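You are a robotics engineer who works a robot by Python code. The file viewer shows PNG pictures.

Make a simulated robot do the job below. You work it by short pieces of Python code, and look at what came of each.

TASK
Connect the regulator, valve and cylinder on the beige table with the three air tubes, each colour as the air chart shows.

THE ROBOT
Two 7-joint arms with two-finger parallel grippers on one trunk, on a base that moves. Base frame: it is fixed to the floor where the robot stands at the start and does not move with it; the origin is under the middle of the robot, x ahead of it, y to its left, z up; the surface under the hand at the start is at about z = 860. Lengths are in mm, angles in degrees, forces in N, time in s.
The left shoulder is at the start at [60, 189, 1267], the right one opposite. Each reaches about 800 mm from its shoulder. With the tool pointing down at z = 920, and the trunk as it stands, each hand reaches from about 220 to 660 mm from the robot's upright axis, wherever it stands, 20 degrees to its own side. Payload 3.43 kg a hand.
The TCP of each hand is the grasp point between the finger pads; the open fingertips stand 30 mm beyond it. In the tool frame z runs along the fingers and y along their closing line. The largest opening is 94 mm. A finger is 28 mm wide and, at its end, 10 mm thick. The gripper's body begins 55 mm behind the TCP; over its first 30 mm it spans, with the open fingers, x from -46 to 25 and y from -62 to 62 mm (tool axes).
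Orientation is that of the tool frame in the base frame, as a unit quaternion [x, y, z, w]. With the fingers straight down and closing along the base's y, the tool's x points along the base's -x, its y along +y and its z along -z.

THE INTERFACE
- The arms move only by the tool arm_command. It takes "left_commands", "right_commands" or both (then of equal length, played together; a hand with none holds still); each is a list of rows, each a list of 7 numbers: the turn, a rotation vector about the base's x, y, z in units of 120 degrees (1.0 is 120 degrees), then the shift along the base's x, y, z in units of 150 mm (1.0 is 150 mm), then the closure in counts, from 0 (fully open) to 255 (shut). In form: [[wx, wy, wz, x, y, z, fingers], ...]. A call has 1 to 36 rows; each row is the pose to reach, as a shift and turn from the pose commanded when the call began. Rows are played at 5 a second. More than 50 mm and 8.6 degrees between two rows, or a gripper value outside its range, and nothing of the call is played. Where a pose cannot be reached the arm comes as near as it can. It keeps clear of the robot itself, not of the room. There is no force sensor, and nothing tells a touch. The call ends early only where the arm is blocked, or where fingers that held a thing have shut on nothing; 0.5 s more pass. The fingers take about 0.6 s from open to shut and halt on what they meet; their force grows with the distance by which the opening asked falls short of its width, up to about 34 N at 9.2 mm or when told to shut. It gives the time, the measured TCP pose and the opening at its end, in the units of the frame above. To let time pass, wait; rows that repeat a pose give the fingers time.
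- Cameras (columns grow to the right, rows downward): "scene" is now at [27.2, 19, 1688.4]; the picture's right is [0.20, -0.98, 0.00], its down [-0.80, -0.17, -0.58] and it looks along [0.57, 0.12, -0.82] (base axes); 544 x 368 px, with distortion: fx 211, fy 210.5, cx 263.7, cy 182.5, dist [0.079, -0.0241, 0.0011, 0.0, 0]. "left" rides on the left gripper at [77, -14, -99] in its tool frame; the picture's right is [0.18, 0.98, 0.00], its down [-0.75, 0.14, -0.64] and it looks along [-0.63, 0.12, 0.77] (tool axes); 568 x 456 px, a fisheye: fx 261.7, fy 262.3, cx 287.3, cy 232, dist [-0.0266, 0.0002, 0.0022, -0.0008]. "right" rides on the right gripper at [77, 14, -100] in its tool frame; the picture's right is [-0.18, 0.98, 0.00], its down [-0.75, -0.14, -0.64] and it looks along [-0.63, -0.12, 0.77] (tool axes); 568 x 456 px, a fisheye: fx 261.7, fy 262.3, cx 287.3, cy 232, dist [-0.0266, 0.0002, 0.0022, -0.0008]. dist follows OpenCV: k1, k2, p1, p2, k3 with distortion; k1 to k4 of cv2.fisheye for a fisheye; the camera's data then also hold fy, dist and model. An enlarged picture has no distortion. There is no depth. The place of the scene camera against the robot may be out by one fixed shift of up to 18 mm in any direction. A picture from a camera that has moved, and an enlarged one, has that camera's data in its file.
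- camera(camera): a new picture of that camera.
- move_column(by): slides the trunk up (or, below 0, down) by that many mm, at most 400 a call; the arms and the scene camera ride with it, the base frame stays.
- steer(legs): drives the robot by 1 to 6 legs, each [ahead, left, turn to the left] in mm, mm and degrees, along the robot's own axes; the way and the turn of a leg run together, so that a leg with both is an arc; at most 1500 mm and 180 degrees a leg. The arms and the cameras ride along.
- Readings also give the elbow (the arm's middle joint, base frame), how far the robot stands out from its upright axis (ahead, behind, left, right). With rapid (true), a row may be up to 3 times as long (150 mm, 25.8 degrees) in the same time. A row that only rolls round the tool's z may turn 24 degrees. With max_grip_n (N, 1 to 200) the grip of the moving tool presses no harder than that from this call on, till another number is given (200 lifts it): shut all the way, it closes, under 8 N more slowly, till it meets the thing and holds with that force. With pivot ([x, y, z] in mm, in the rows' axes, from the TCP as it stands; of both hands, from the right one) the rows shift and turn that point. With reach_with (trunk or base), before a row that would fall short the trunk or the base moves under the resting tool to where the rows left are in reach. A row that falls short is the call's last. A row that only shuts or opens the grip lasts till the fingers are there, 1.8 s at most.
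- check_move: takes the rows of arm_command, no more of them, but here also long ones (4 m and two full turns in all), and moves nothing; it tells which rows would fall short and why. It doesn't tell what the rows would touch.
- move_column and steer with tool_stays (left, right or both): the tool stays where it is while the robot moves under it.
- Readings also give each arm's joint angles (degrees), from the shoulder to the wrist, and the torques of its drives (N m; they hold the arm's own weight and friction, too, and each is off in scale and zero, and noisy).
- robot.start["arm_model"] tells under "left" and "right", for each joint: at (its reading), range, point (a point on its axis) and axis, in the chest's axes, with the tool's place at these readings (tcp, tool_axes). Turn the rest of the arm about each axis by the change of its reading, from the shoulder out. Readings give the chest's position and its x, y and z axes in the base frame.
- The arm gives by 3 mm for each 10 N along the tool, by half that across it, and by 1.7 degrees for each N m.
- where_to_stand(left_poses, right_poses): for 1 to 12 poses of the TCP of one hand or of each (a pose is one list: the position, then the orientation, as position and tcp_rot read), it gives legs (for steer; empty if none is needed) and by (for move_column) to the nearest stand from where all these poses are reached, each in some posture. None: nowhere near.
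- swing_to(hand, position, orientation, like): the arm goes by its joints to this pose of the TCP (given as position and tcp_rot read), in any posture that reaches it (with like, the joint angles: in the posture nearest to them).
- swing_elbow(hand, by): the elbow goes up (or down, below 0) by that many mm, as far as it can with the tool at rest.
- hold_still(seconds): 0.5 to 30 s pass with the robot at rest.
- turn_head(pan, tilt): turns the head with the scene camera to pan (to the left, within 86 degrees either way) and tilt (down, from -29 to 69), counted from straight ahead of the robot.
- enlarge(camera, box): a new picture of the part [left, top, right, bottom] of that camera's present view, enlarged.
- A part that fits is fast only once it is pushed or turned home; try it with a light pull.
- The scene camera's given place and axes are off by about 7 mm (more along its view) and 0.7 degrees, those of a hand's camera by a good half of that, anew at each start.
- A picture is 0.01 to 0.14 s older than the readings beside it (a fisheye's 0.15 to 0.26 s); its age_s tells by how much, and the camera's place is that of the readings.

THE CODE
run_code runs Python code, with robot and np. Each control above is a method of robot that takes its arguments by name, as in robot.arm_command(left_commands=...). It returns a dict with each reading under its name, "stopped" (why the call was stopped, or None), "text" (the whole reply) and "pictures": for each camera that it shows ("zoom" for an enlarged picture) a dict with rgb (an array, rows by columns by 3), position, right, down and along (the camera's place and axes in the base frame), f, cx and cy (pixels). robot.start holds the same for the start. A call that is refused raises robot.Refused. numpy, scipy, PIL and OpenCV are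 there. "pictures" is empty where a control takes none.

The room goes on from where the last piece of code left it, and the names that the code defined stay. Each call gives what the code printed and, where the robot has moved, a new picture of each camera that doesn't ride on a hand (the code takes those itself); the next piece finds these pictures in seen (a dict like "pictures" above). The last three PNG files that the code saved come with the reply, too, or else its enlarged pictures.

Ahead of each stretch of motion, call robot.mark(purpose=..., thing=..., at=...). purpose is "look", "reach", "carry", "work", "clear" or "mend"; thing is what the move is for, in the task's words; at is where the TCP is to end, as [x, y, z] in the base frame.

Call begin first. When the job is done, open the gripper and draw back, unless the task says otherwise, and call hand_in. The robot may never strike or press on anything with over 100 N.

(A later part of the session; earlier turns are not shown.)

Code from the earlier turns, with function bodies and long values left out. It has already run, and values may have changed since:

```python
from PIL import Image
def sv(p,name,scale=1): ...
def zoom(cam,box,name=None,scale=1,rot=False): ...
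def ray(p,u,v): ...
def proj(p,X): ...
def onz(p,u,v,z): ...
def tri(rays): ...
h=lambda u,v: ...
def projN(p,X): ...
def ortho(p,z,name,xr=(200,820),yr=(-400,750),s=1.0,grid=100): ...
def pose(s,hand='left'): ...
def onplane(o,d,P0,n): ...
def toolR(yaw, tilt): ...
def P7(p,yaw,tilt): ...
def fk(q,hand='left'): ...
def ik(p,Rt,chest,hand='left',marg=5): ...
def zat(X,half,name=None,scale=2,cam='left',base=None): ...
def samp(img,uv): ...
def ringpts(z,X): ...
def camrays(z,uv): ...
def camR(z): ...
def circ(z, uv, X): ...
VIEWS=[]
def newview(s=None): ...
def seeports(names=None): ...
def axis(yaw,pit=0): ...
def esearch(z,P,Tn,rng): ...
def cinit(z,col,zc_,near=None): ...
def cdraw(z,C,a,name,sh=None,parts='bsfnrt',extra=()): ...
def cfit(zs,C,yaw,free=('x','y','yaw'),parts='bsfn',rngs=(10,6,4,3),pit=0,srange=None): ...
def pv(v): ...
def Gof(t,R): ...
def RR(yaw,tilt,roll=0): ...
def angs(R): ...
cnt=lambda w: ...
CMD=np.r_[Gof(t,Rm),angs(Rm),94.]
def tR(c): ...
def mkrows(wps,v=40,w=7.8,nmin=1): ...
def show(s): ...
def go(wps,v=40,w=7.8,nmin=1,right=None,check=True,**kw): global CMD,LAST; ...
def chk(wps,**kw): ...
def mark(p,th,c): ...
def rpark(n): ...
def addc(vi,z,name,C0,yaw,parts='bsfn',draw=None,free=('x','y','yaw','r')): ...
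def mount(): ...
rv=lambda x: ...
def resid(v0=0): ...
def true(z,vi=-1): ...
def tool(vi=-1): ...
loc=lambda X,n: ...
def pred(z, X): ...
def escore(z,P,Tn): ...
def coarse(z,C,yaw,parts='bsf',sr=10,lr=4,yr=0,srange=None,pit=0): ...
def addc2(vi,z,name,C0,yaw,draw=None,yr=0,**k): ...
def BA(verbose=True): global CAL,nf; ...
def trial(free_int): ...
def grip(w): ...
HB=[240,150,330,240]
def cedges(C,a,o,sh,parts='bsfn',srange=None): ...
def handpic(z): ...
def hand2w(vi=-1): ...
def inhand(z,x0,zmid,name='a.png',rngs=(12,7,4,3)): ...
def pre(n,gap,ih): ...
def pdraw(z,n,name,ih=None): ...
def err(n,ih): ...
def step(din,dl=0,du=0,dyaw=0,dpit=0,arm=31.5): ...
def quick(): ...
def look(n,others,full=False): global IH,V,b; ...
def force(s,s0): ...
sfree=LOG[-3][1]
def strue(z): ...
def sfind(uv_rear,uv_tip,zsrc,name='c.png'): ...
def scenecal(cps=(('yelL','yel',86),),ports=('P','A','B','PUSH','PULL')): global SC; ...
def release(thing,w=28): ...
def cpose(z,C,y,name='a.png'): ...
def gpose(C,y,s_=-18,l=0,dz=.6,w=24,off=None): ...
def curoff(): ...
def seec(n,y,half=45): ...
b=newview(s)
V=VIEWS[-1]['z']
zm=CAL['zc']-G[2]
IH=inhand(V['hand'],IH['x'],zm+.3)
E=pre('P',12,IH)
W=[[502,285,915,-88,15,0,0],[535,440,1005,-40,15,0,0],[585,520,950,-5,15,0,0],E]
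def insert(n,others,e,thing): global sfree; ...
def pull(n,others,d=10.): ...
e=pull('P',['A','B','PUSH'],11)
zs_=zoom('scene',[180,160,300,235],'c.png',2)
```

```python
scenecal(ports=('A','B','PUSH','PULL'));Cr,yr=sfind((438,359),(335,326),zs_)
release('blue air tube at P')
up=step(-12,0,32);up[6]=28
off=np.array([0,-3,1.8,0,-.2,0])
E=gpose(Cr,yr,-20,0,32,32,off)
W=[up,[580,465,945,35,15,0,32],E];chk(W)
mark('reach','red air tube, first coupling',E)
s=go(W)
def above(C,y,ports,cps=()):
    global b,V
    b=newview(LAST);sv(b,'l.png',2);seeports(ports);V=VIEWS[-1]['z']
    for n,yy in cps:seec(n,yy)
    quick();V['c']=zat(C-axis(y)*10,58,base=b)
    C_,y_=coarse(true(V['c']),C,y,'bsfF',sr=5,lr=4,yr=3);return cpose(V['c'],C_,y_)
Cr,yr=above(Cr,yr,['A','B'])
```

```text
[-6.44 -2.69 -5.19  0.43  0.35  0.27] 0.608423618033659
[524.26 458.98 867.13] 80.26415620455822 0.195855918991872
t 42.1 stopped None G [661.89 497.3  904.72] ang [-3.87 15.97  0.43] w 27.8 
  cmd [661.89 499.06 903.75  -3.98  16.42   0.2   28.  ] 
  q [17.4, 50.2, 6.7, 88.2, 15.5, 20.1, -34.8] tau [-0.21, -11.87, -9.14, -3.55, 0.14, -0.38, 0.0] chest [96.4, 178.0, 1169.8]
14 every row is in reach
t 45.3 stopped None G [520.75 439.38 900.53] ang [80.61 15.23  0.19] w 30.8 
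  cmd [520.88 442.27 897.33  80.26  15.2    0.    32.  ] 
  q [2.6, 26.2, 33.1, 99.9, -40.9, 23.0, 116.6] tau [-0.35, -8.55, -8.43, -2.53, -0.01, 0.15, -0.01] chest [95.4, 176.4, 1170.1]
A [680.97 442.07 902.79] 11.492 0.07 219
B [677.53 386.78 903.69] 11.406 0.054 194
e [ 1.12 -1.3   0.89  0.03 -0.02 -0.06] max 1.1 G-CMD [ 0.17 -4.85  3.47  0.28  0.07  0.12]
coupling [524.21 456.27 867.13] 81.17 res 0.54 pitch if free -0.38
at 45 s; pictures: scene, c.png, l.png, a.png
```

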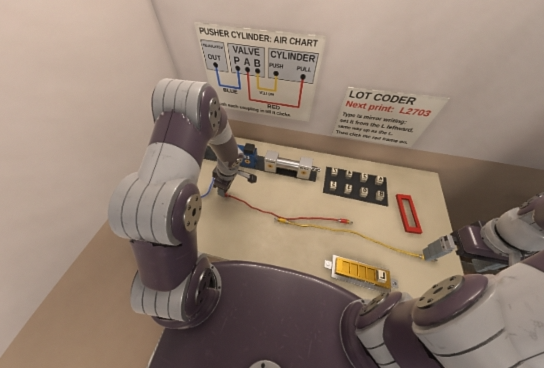

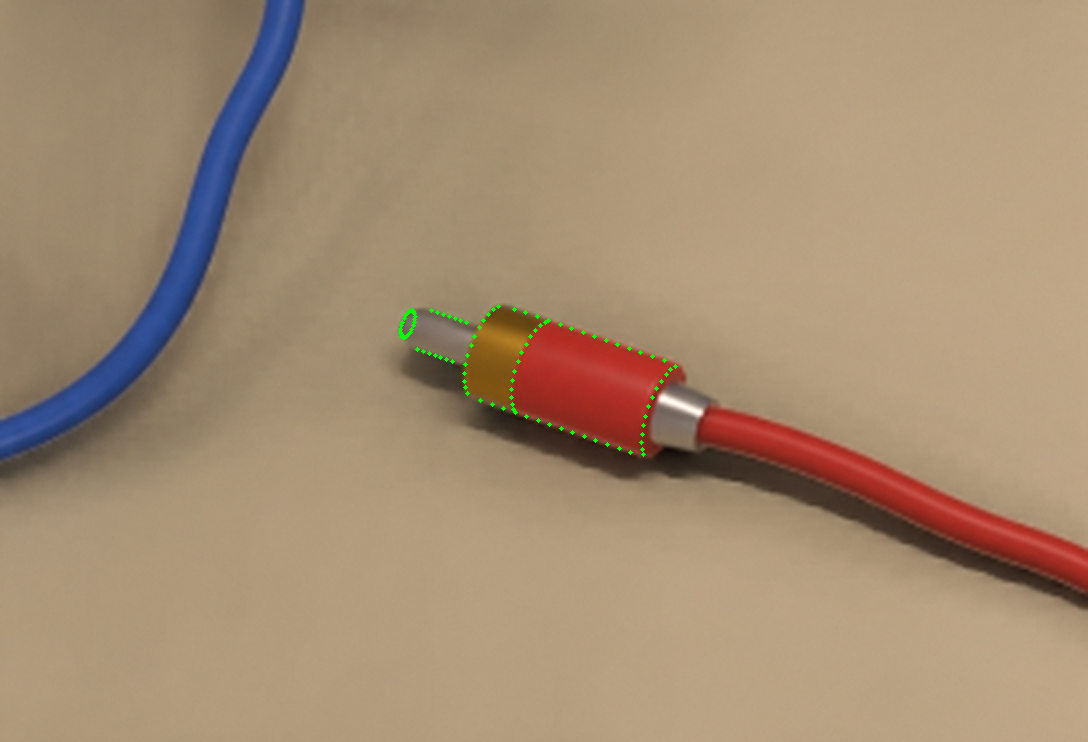

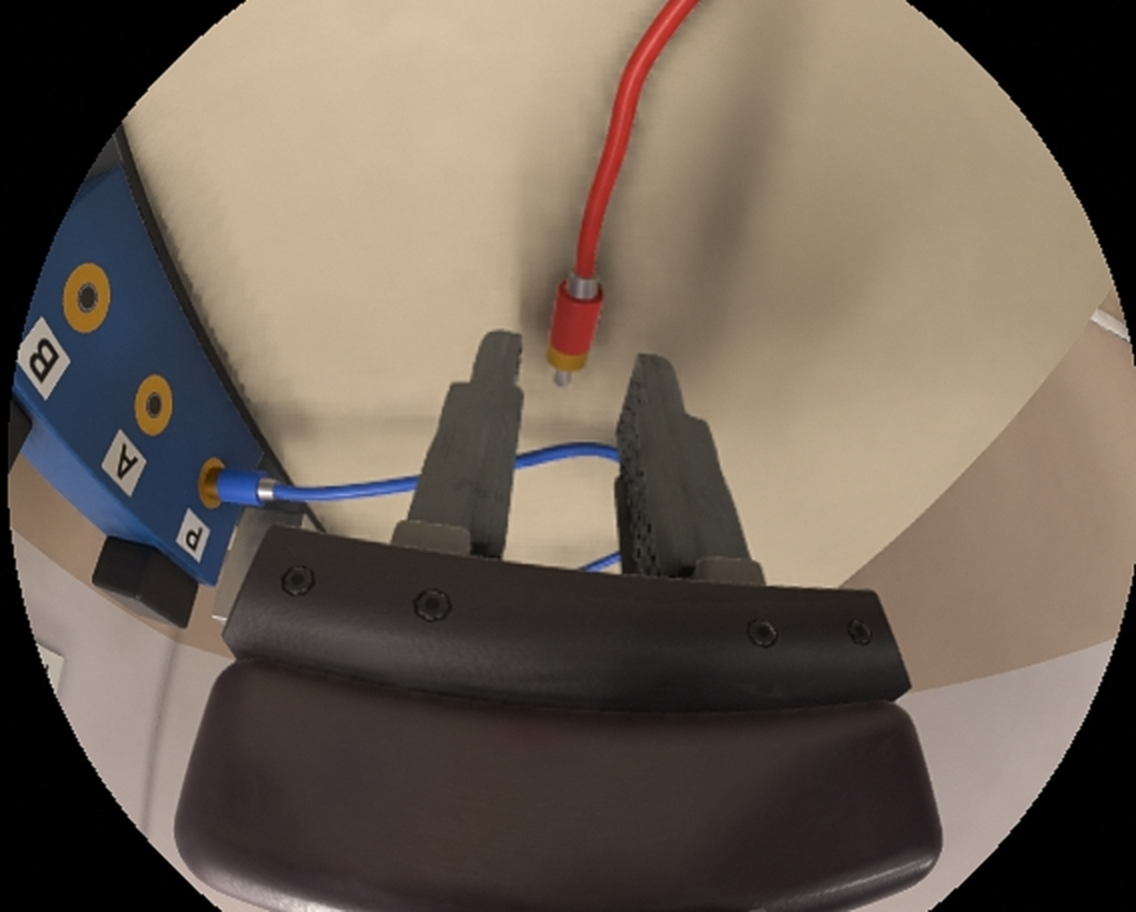

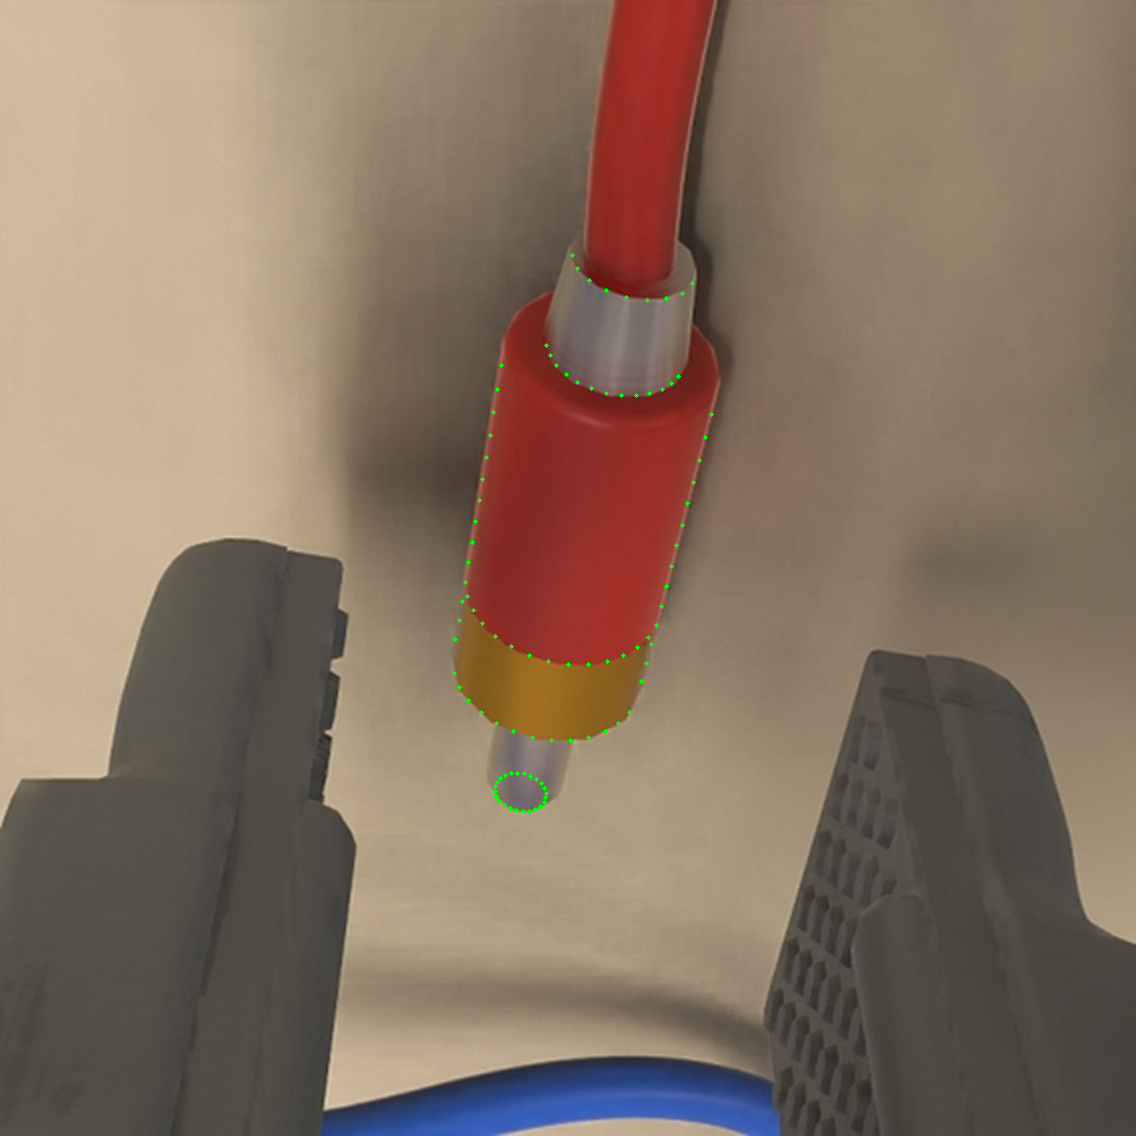

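```python
def take(C,y,ports,thing,cps=(),w=None,dz=.7):
    global IH,b,V
    E=gpose(C,y,-18.3,0,dz,CMD[6] if w is None else w,curoff());mark('reach',thing,E);go([E],v=16)
    C2,y2=above(C,y,ports,cps);G,Rh=hand2w();rel=Rh.T@(C2-G);print('shoulder in hand',rel)
    assert abs(rel[2])<4 and abs(rel[0]-18)<6 and abs(rel[1])<4
    zm0=CAL['zc']-G[2]
    if rel[2]<-1.6 or not 16.3<rel[0]<21:
        c=CMD.copy();dzz=min(0,zm0+.6);c[:3]+=Rh@np.array([rel[0]-18.3,rel[1],0])+[0,0,dzz];go([c]);zm0-=dzz
    s=grip(0)
    b=newview(s);seeports(ports);V=VIEWS[-1]['z']
    for n,yy in cps:seec(n,yy)
    quick();G,Rh=hand2w();zm=CAL['zc']-G[2];lv=np.degrees(np.arcsin((Rh.T@axis(y))[2]));print('zmid',zm0,zm,'level pitch',lv)
    V['hand']=zoom('left',HB);IH=inhand(V['hand'],[18,0,0,0],(zm+zm0)/2,name='b.png')
take(Cr,yr,['A','B'],'red air tube, first coupling')
```

```text
t 46.5 stopped None G [520.67 440.14 867.36] ang [81.02 14.66  0.17] w 30.8 
  cmd [521.24 443.03 864.36  80.89  14.93  -0.12  32.  ] 
  q [3.2, 29.7, 37.1, 95.6, -45.3, 20.4, 121.3] tau [0.15, -8.57, -7.82, -2.55, -0.15, 0.05, 0.05] chest [95.4, 176.4, 1170.1]
A [680.84 440.05 902.59] 11.426 0.037 206
e [ 0.66  0.23  1.61  0.01 -0.02 -0.  ] max 1.2 G-CMD [-1.22 -2.87  4.38  0.07 -0.24  0.18]
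coupling [523.99 457.97 867.13] 80.17 res 0.55 pitch if free -0.19
shoulder in hand [18.21 -1.13 -1.51]
t 47.0 stopped None G [520.57 440.54 867.36] ang [81.02 14.66  0.17] w 13.6 
  cmd [521.24 443.03 864.36  80.89  14.93  -0.12   0.  ] 
  q [3.2, 29.7, 37.1, 95.6, -45.3, 20.5, 121.3] tau [-1.07, -8.07, -7.05, -2.47, -0.03, -0.21, 0.02] chest [95.4, 176.5, 1170.1]
A [680.8  439.37 904.49] 11.394 0.035 205
e [ 0.2   0.57  0.02  0.   -0.    0.  ] max 0.4 G-CMD [-1.73 -2.19  2.73  0.1  -0.23  0.25]
zmid -1.6113219404119263 0.04065748750770126 level pitch 0.2914254707860284
in hand: shoulder,y,yaw,pitch [19.3   0.25  0.24  1.4 ] res 0.58 tip [33.29  0.39  0.03]
at 47 s; pictures: scene, l.png, a.png, b.png
```

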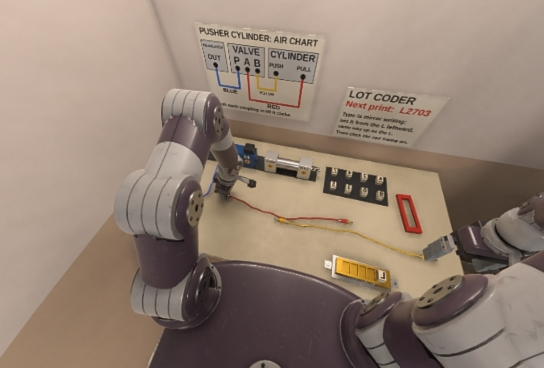

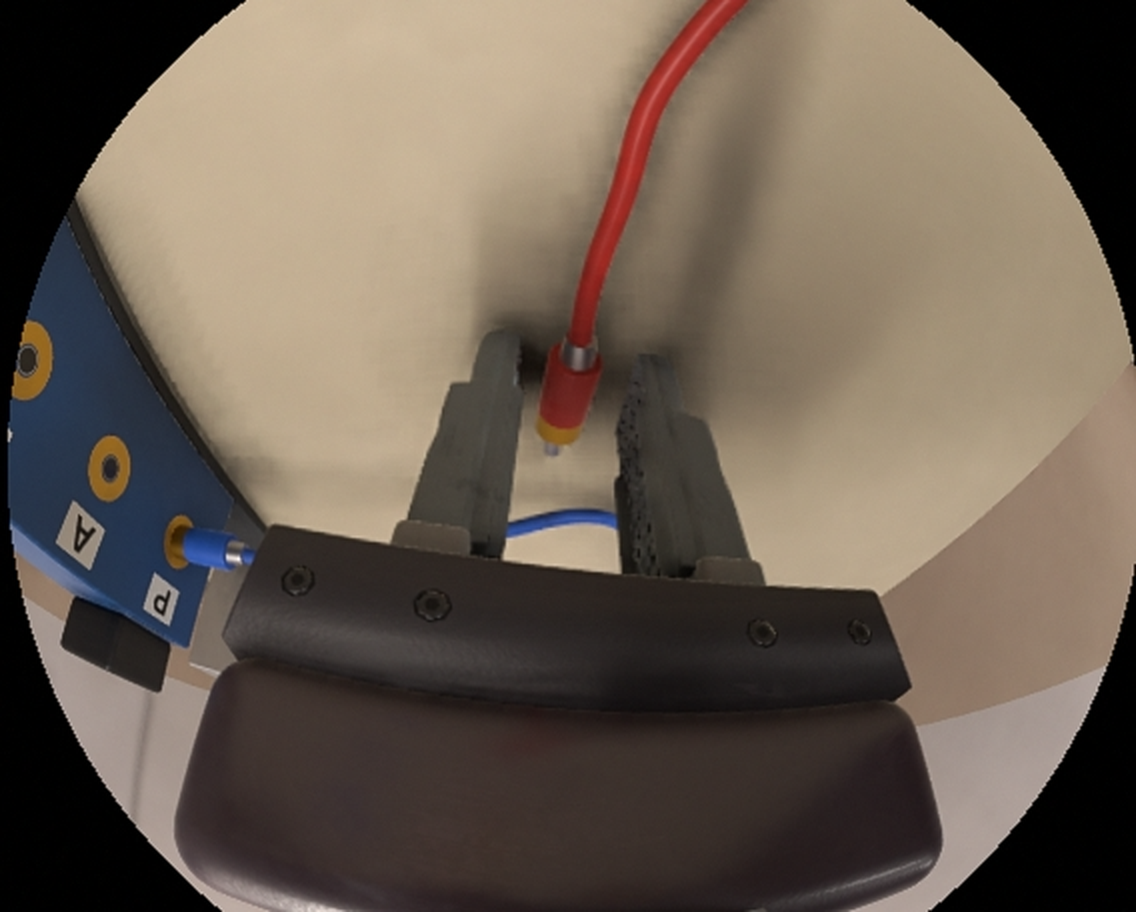

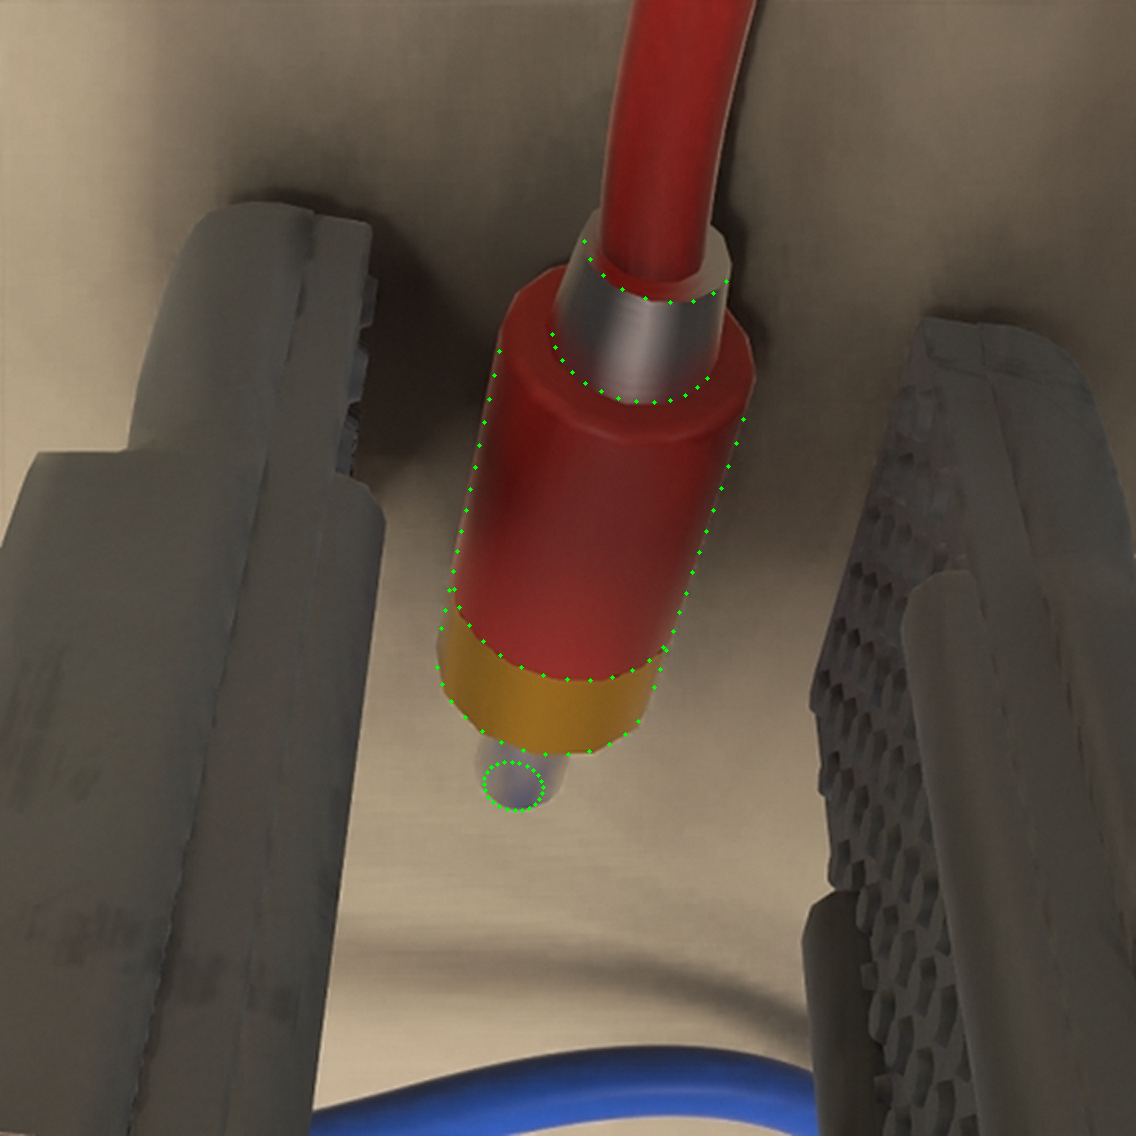

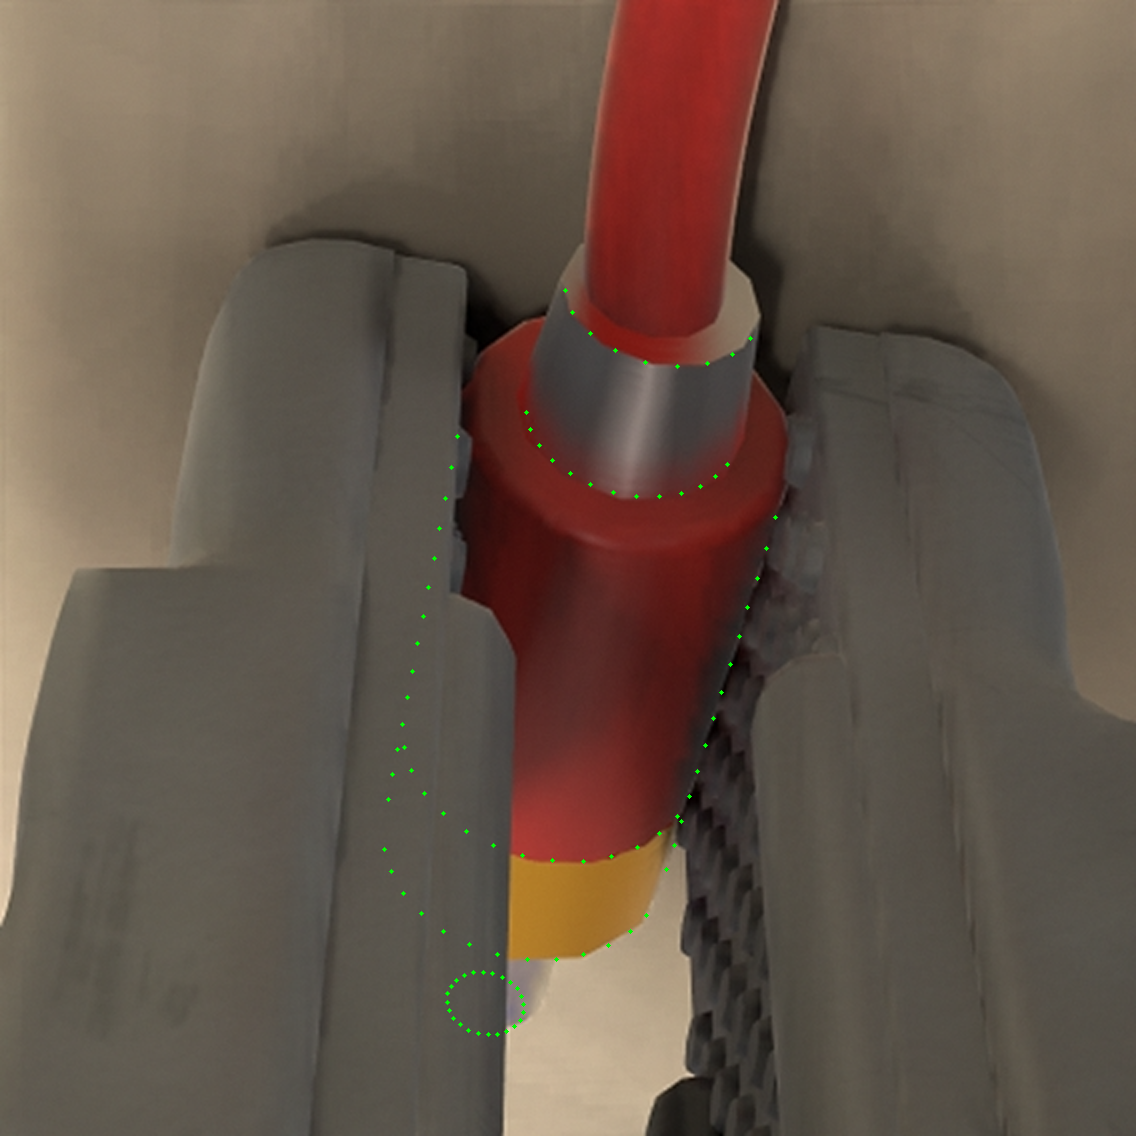

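```python
IH=inhand(V['hand'],IH['x'],-.55)
DOFF=np.array([-1.2,-1.8,1.1,.15,-.2,.1])
E=pre('A',10,IH)
W=[[532,445,886,72,15,0,0],[590,448,903,18,15,0,0],E];chk(W)
mark('carry','red air tube to valve A',E)
s=go(W,v=32)
e=look('A',['B','PUSH','PULL']);sv(b,'l.png',2)
```

```text
in hand: shoulder,y,yaw,pitch [19.03  0.22  0.22  1.29] res 0.54 tip [33.02  0.34  0.19]
13 every row is in reach
t 50.1 stopped None G [636.8  443.44 904.24] ang [-3.68 13.56  0.09] w 13.6 
  cmd [639.11 444.69 903.95  -3.92  13.91  -0.1    0.  ] 
  q [11.1, 52.9, -5.5, 102.7, 11.7, 16.9, -25.1] tau [-0.75, -11.08, -8.28, -3.54, -0.05, -0.42, 0.04] chest [95.8, 176.7, 1170.1]
B [677.31 383.23 903.59] 11.575 0.032 185
PUSH [671.06 282.44 904.11] 11.553 0.032 228
e [ 1.43  0.55 -1.06  0.    0.    0.02] max 1.1 G-CMD [-0.93 -2.17  0.59  0.31 -0.26  0.09]
in hand: shoulder,y,yaw,pitch [19.03 -0.01  0.17  1.77] res 0.59 tip [33.02  0.09  0.47]
tip rel. to port (in,left,up), yaw, pitch: [-9.71 -0.51 -0.27  0.11  0.43]
at 50 s; pictures: scene, a.png, b.png, l.png
```

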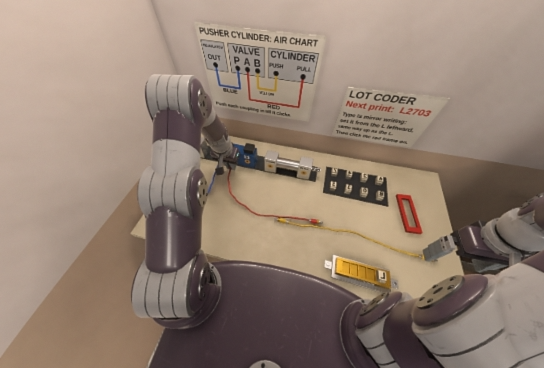

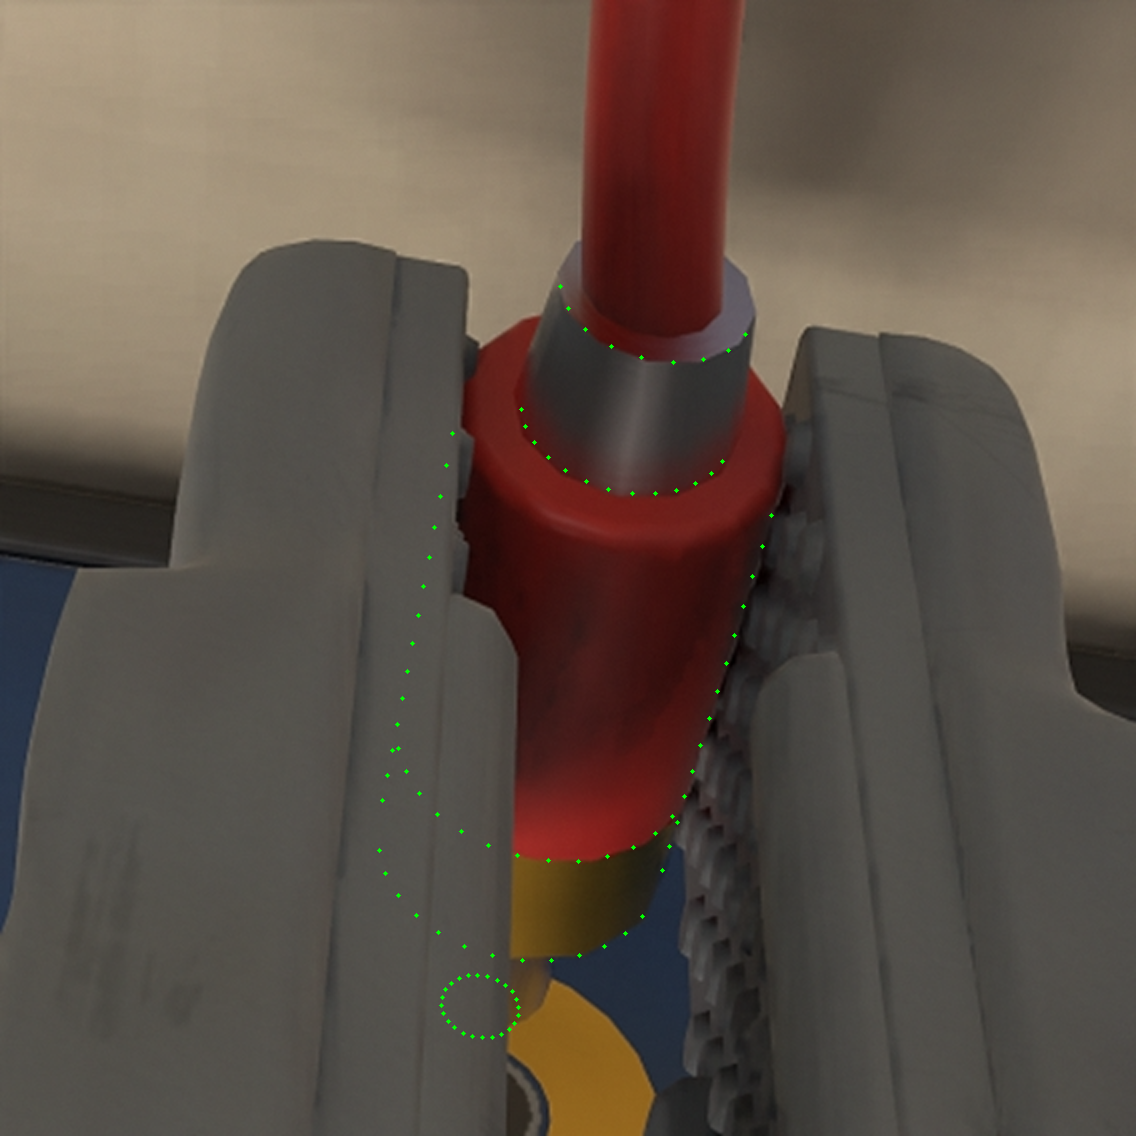

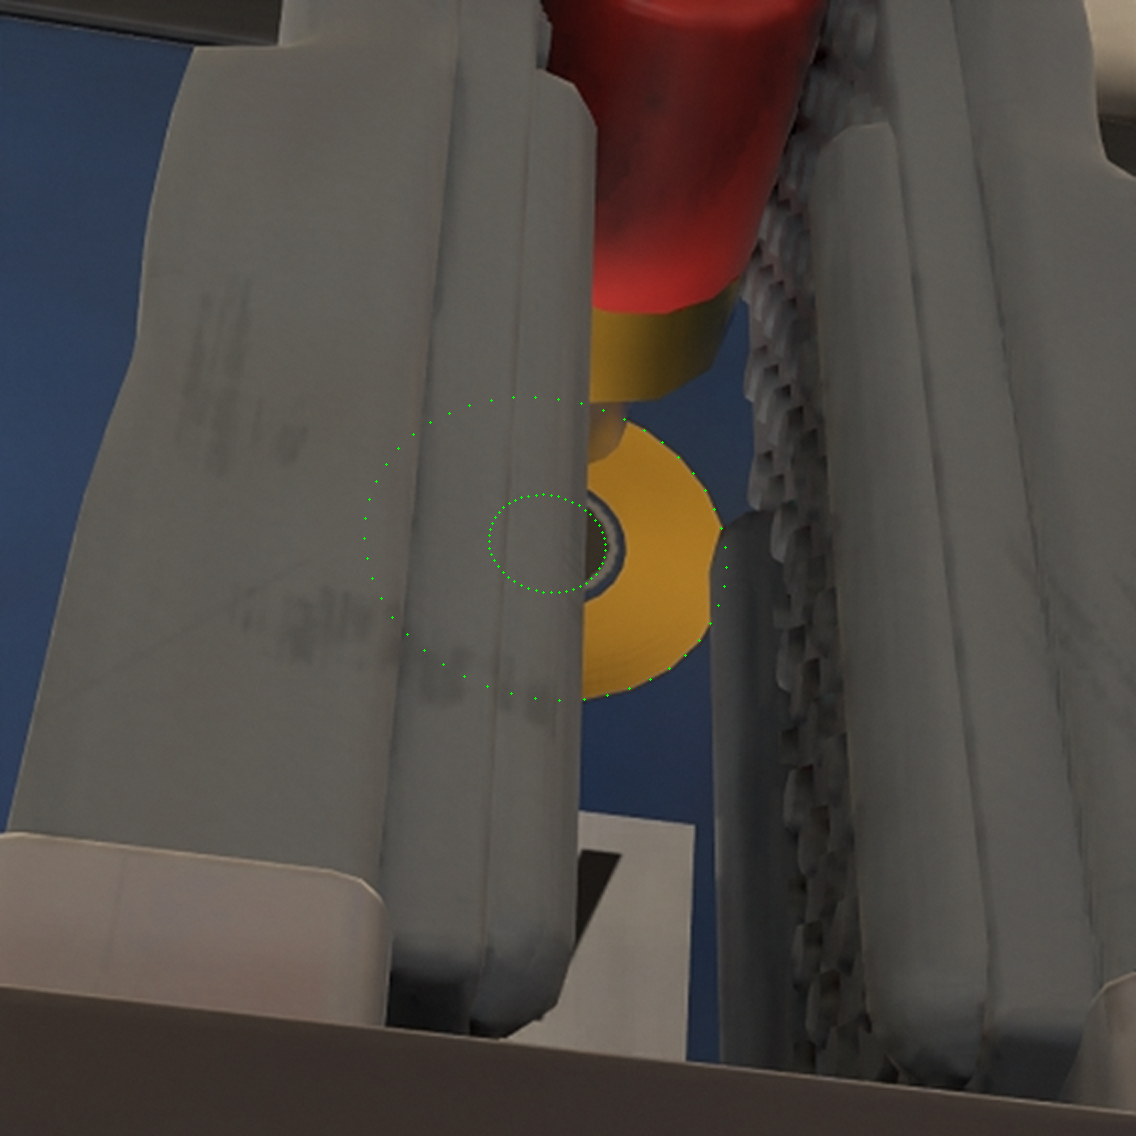

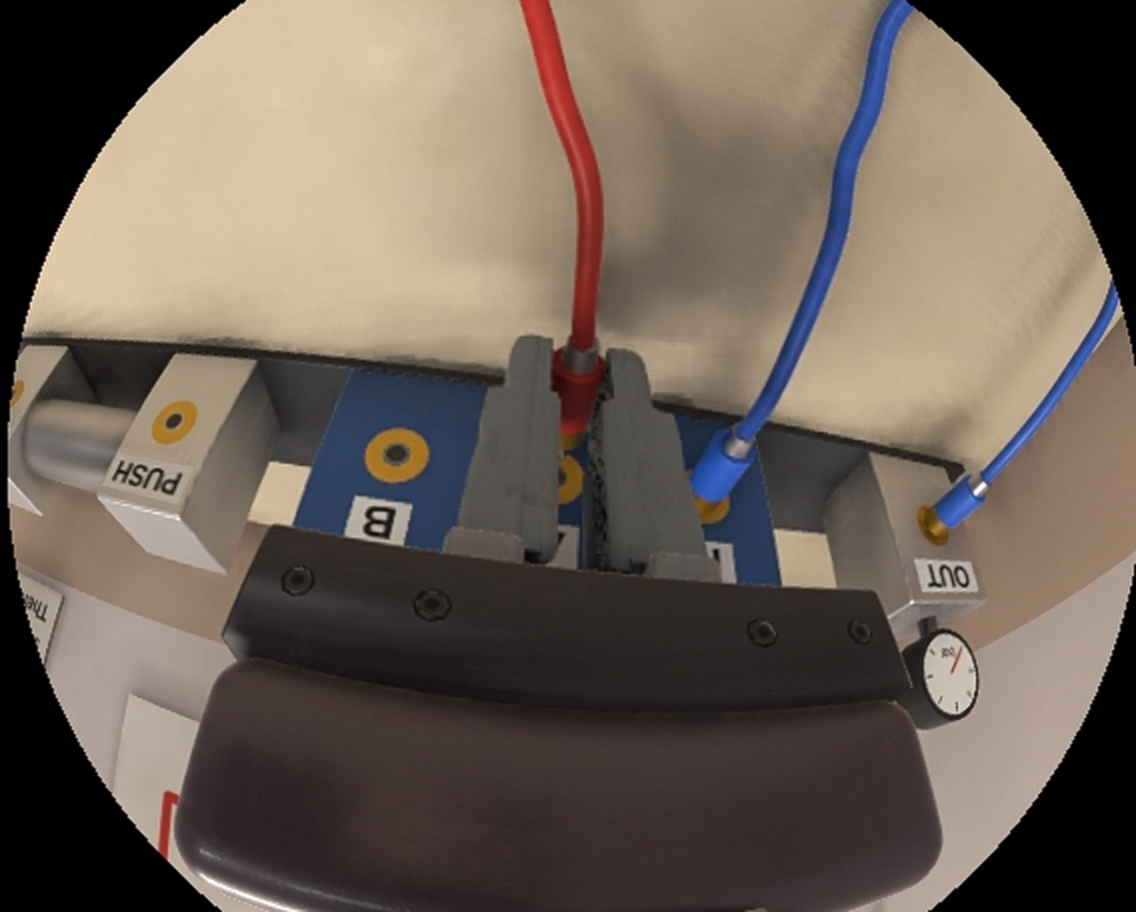

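```python
e[4]=0
e=insert('A',['B','PUSH'],e,'red air tube into valve A')
Image.open('a.png').save('pushed.png')
if e[0]>13: e=pull('A',['B','PUSH'],10.5)
zs_=zoom('scene',[240,180,360,255],'c.png',2)
```

```text
t 50.8 stopped None G [646.85 442.87 904.23] ang [-4.15 13.45  0.03] w 13.6 
  cmd [646.33 444.69 904.42  -4.    13.91  -0.1    0.  ] 
  q [11.0, 54.1, -6.1, 100.5, 10.7, 18.6, -24.4] tau [-0.43, -11.67, -8.55, -3.25, 0.17, -0.43, -0.02] chest [97.1, 177.6, 1169.4]
B [677.42 384.97 905.95] 11.309 0.036 179
PUSH [671.3  286.28 906.45] 11.343 0.039 224
e [-1.48 -0.15 -1.22 -0.    0.02 -0.  ] max 1.1 G-CMD [-1.95 -2.24  0.59 -0.1  -0.29  0.03]
in hand: shoulder,y,yaw,pitch [19.05 -0.02  0.12  1.81] res 0.54 tip [33.04  0.05  0.49]
tip rel. to port (in,left,up), yaw, pitch: [-3.5  -0.52  0.21 -0.42  0.43]
t 52.6 stopped None G [662.19 441.99 905.54] ang [-3.92 12.64 -0.03] w 13.6 
  cmd [669.82 443.76 904.71  -4.    13.91  -0.1    0.  ] 
  q [10.2, 57.3, -7.3, 94.6, 7.7, 23.4, -20.5] tau [-2.34, -14.4, -13.79, -9.74, 0.62, -3.82, -0.02] chest [93.7, 177.6, 1169.8]
force by hand (in,left,up) [16.66  0.01 -2.22]
B [677.34 383.58 903.1 ] 11.506 0.036 165
PUSH [671.13 283.61 903.66] 11.453 0.039 213
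e [ 0.37  0.57  0.23 -0.01 -0.   -0.  ] max 0.7 G-CMD [-7.22 -2.17  0.41  0.04 -1.24  0.01]
in hand: shoulder,y,yaw,pitch [18.87  0.08  0.41  1.14] res 0.53 tip [32.86  0.32  0.11]
tip rel. to port (in,left,up), yaw, pitch: [14.53  0.09 -0.6  -0.   -1.18]
t 53.5 stopped None G [661.76 441.39 904.35] ang [-3.78 13.67  0.22] w 13.6 
  cmd [659.34 444.41 904.71  -4.    13.91  -0.1    0.  ] 
  q [10.4, 55.8, -6.6, 96.9, 9.0, 20.6, -22.0] tau [-0.81, -11.66, -7.94, -2.22, 0.05, 1.0, -0.05] chest [98.8, 178.1, 1168.8]
force by hand (in,left,up) [-6.6  -2.02  4.62]
B [677.41 384.74 905.62] 11.492 0.036 167
PUSH [671.2  284.76 906.21] 11.463 0.042 215
e [ 0.32 -0.53 -2.17  0.01  0.02 -0.  ] max 1.7 G-CMD [ 3.15 -2.68  0.11  0.04 -0.13  0.27]
in hand: shoulder,y,yaw,pitch [18.95  0.07  0.24  1.46] res 0.48 tip [32.94  0.2   0.29]
tip rel. to port (in,left,up), yaw, pitch: [14.51  0.12 -0.09 -0.17  0.24]
at 54 s; pictures: scene, a.png, b.png, c.png
```

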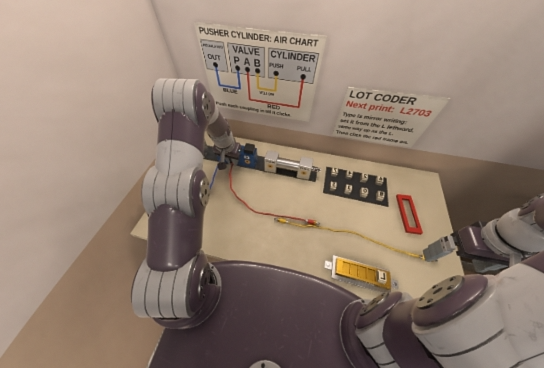

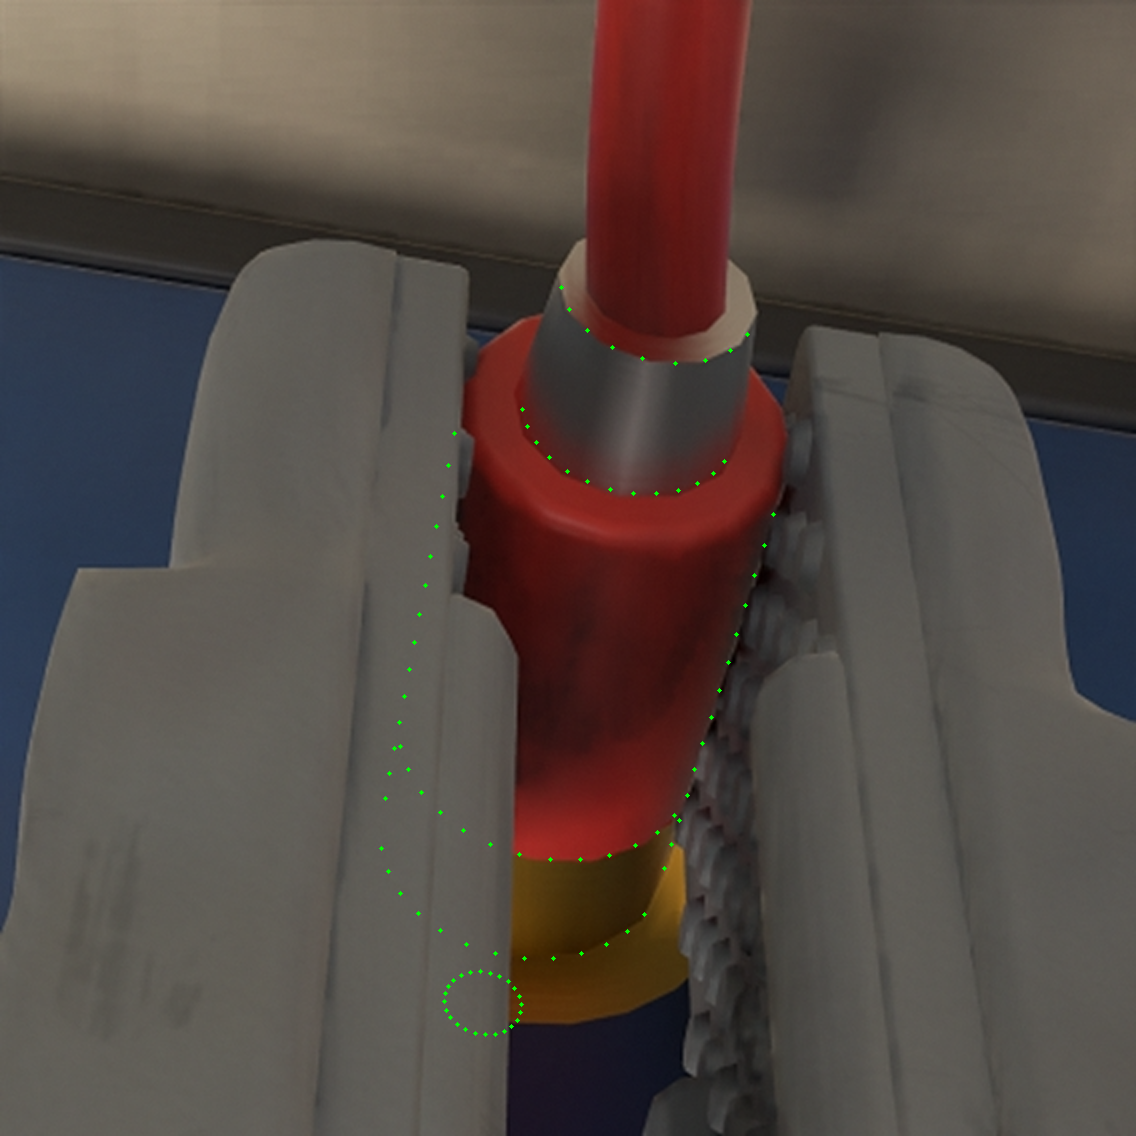

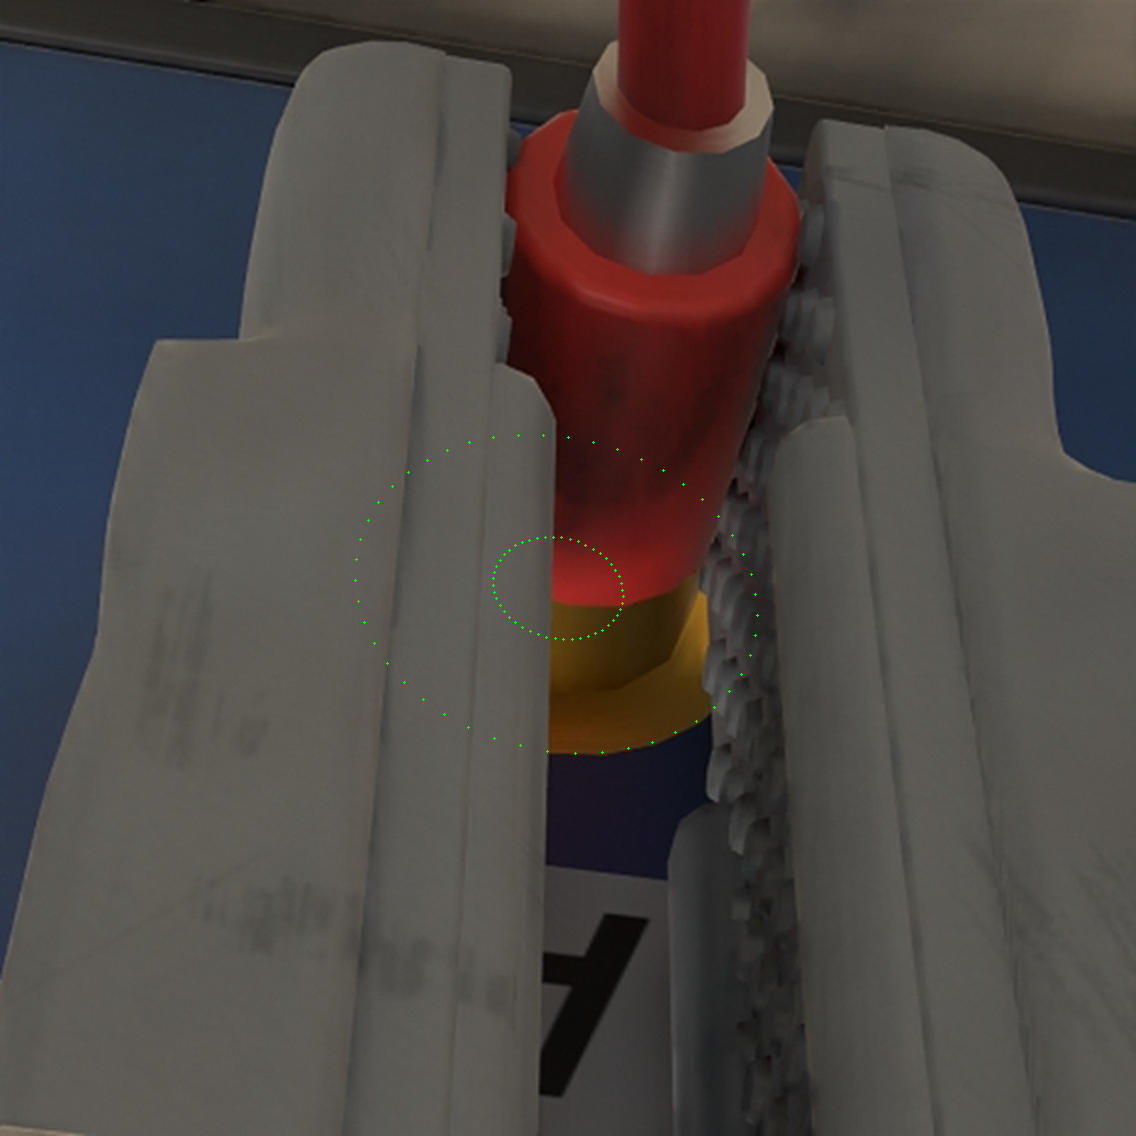

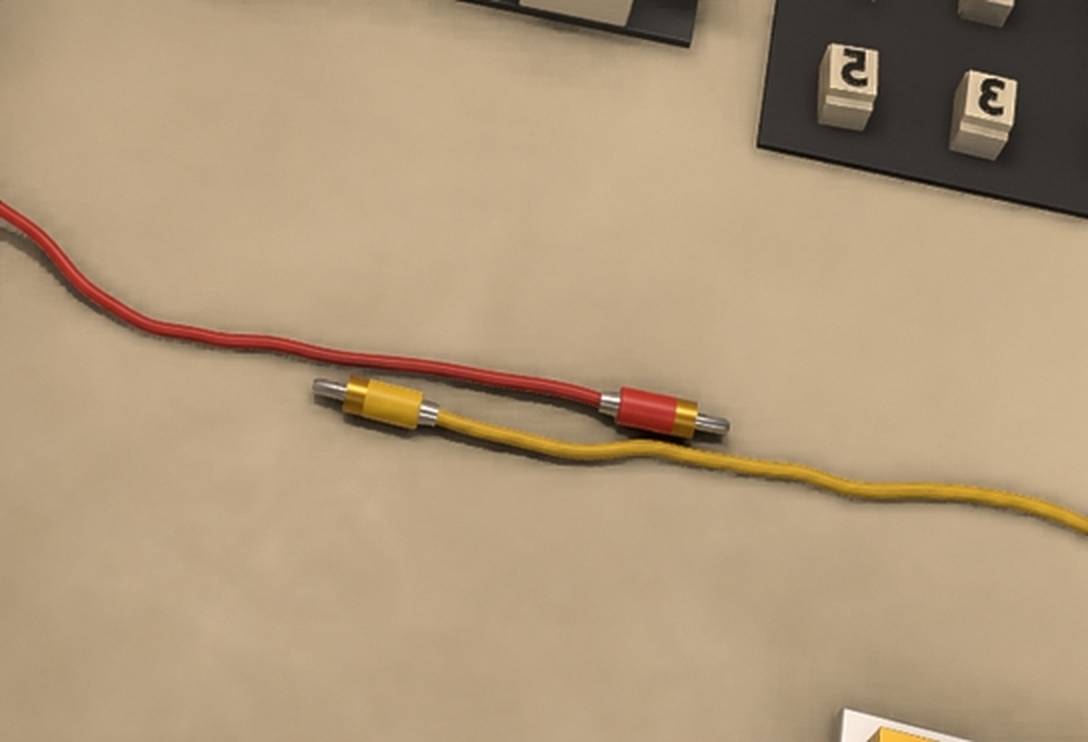

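```python
scenecal(ports=('B','PUSH','PULL'));Cr,yr=sfind((602,402),(730,426),zs_)
release('red air tube at A')
up=step(-12,0,32);up[6]=28
off=np.array([0,-3,1.5,0,-.2,0])
E=gpose(Cr,yr,22,7,36,21,off)
W=[up,[585,320,955,-42,15,0,21],E];chk(W)
mark('reach','red air tube, second coupling',E)
s=go(W)
Cr,yr=above(Cr,yr,['PULL','PUSH'])
```

```text
[-7.86 -1.8  -5.92  0.37  0.24  0.24] 0.6547244274964792
[471.69  78.68 867.13] -91.19995975885607 0.2157550699090845
t 55.0 stopped None G [658.76 441.29 905.95] ang [-3.78 13.67  0.22] w 27.6 
  cmd [659.34 444.41 904.71  -4.    13.91  -0.1   28.  ] 
  q [10.4, 55.4, -6.4, 97.5, 9.2, 20.2, -22.2] tau [-0.44, -11.89, -8.55, -3.41, 0.18, -0.38, -0.04] chest [98.1, 178.1, 1169.9]
15 every row is in reach
t 58.4 stopped None G [477.82  55.28 902.57] ang [-91.24  14.7   -0.09] w 21.6 
  cmd [478.23  59.53 901.63 -91.2   15.2    0.    21.  ] 
  q [-37.7, 45.6, 4.8, 103.6, 35.8, 20.5, -86.1] tau [-0.17, -9.93, -8.25, -3.3, 0.22, 0.01, -0.03] chest [96.4, 175.0, 1169.6]
e [0. 0. 0. 0. 0. 0.] max 0.0 G-CMD [ 0.2  -6.07  1.98  0.07 -0.28 -0.1 ]
coupling [472.03  77.11 867.13] -91.68 res 0.39 pitch if free 0.55
at 58 s; pictures: scene, c.png, l.png, a.png
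```

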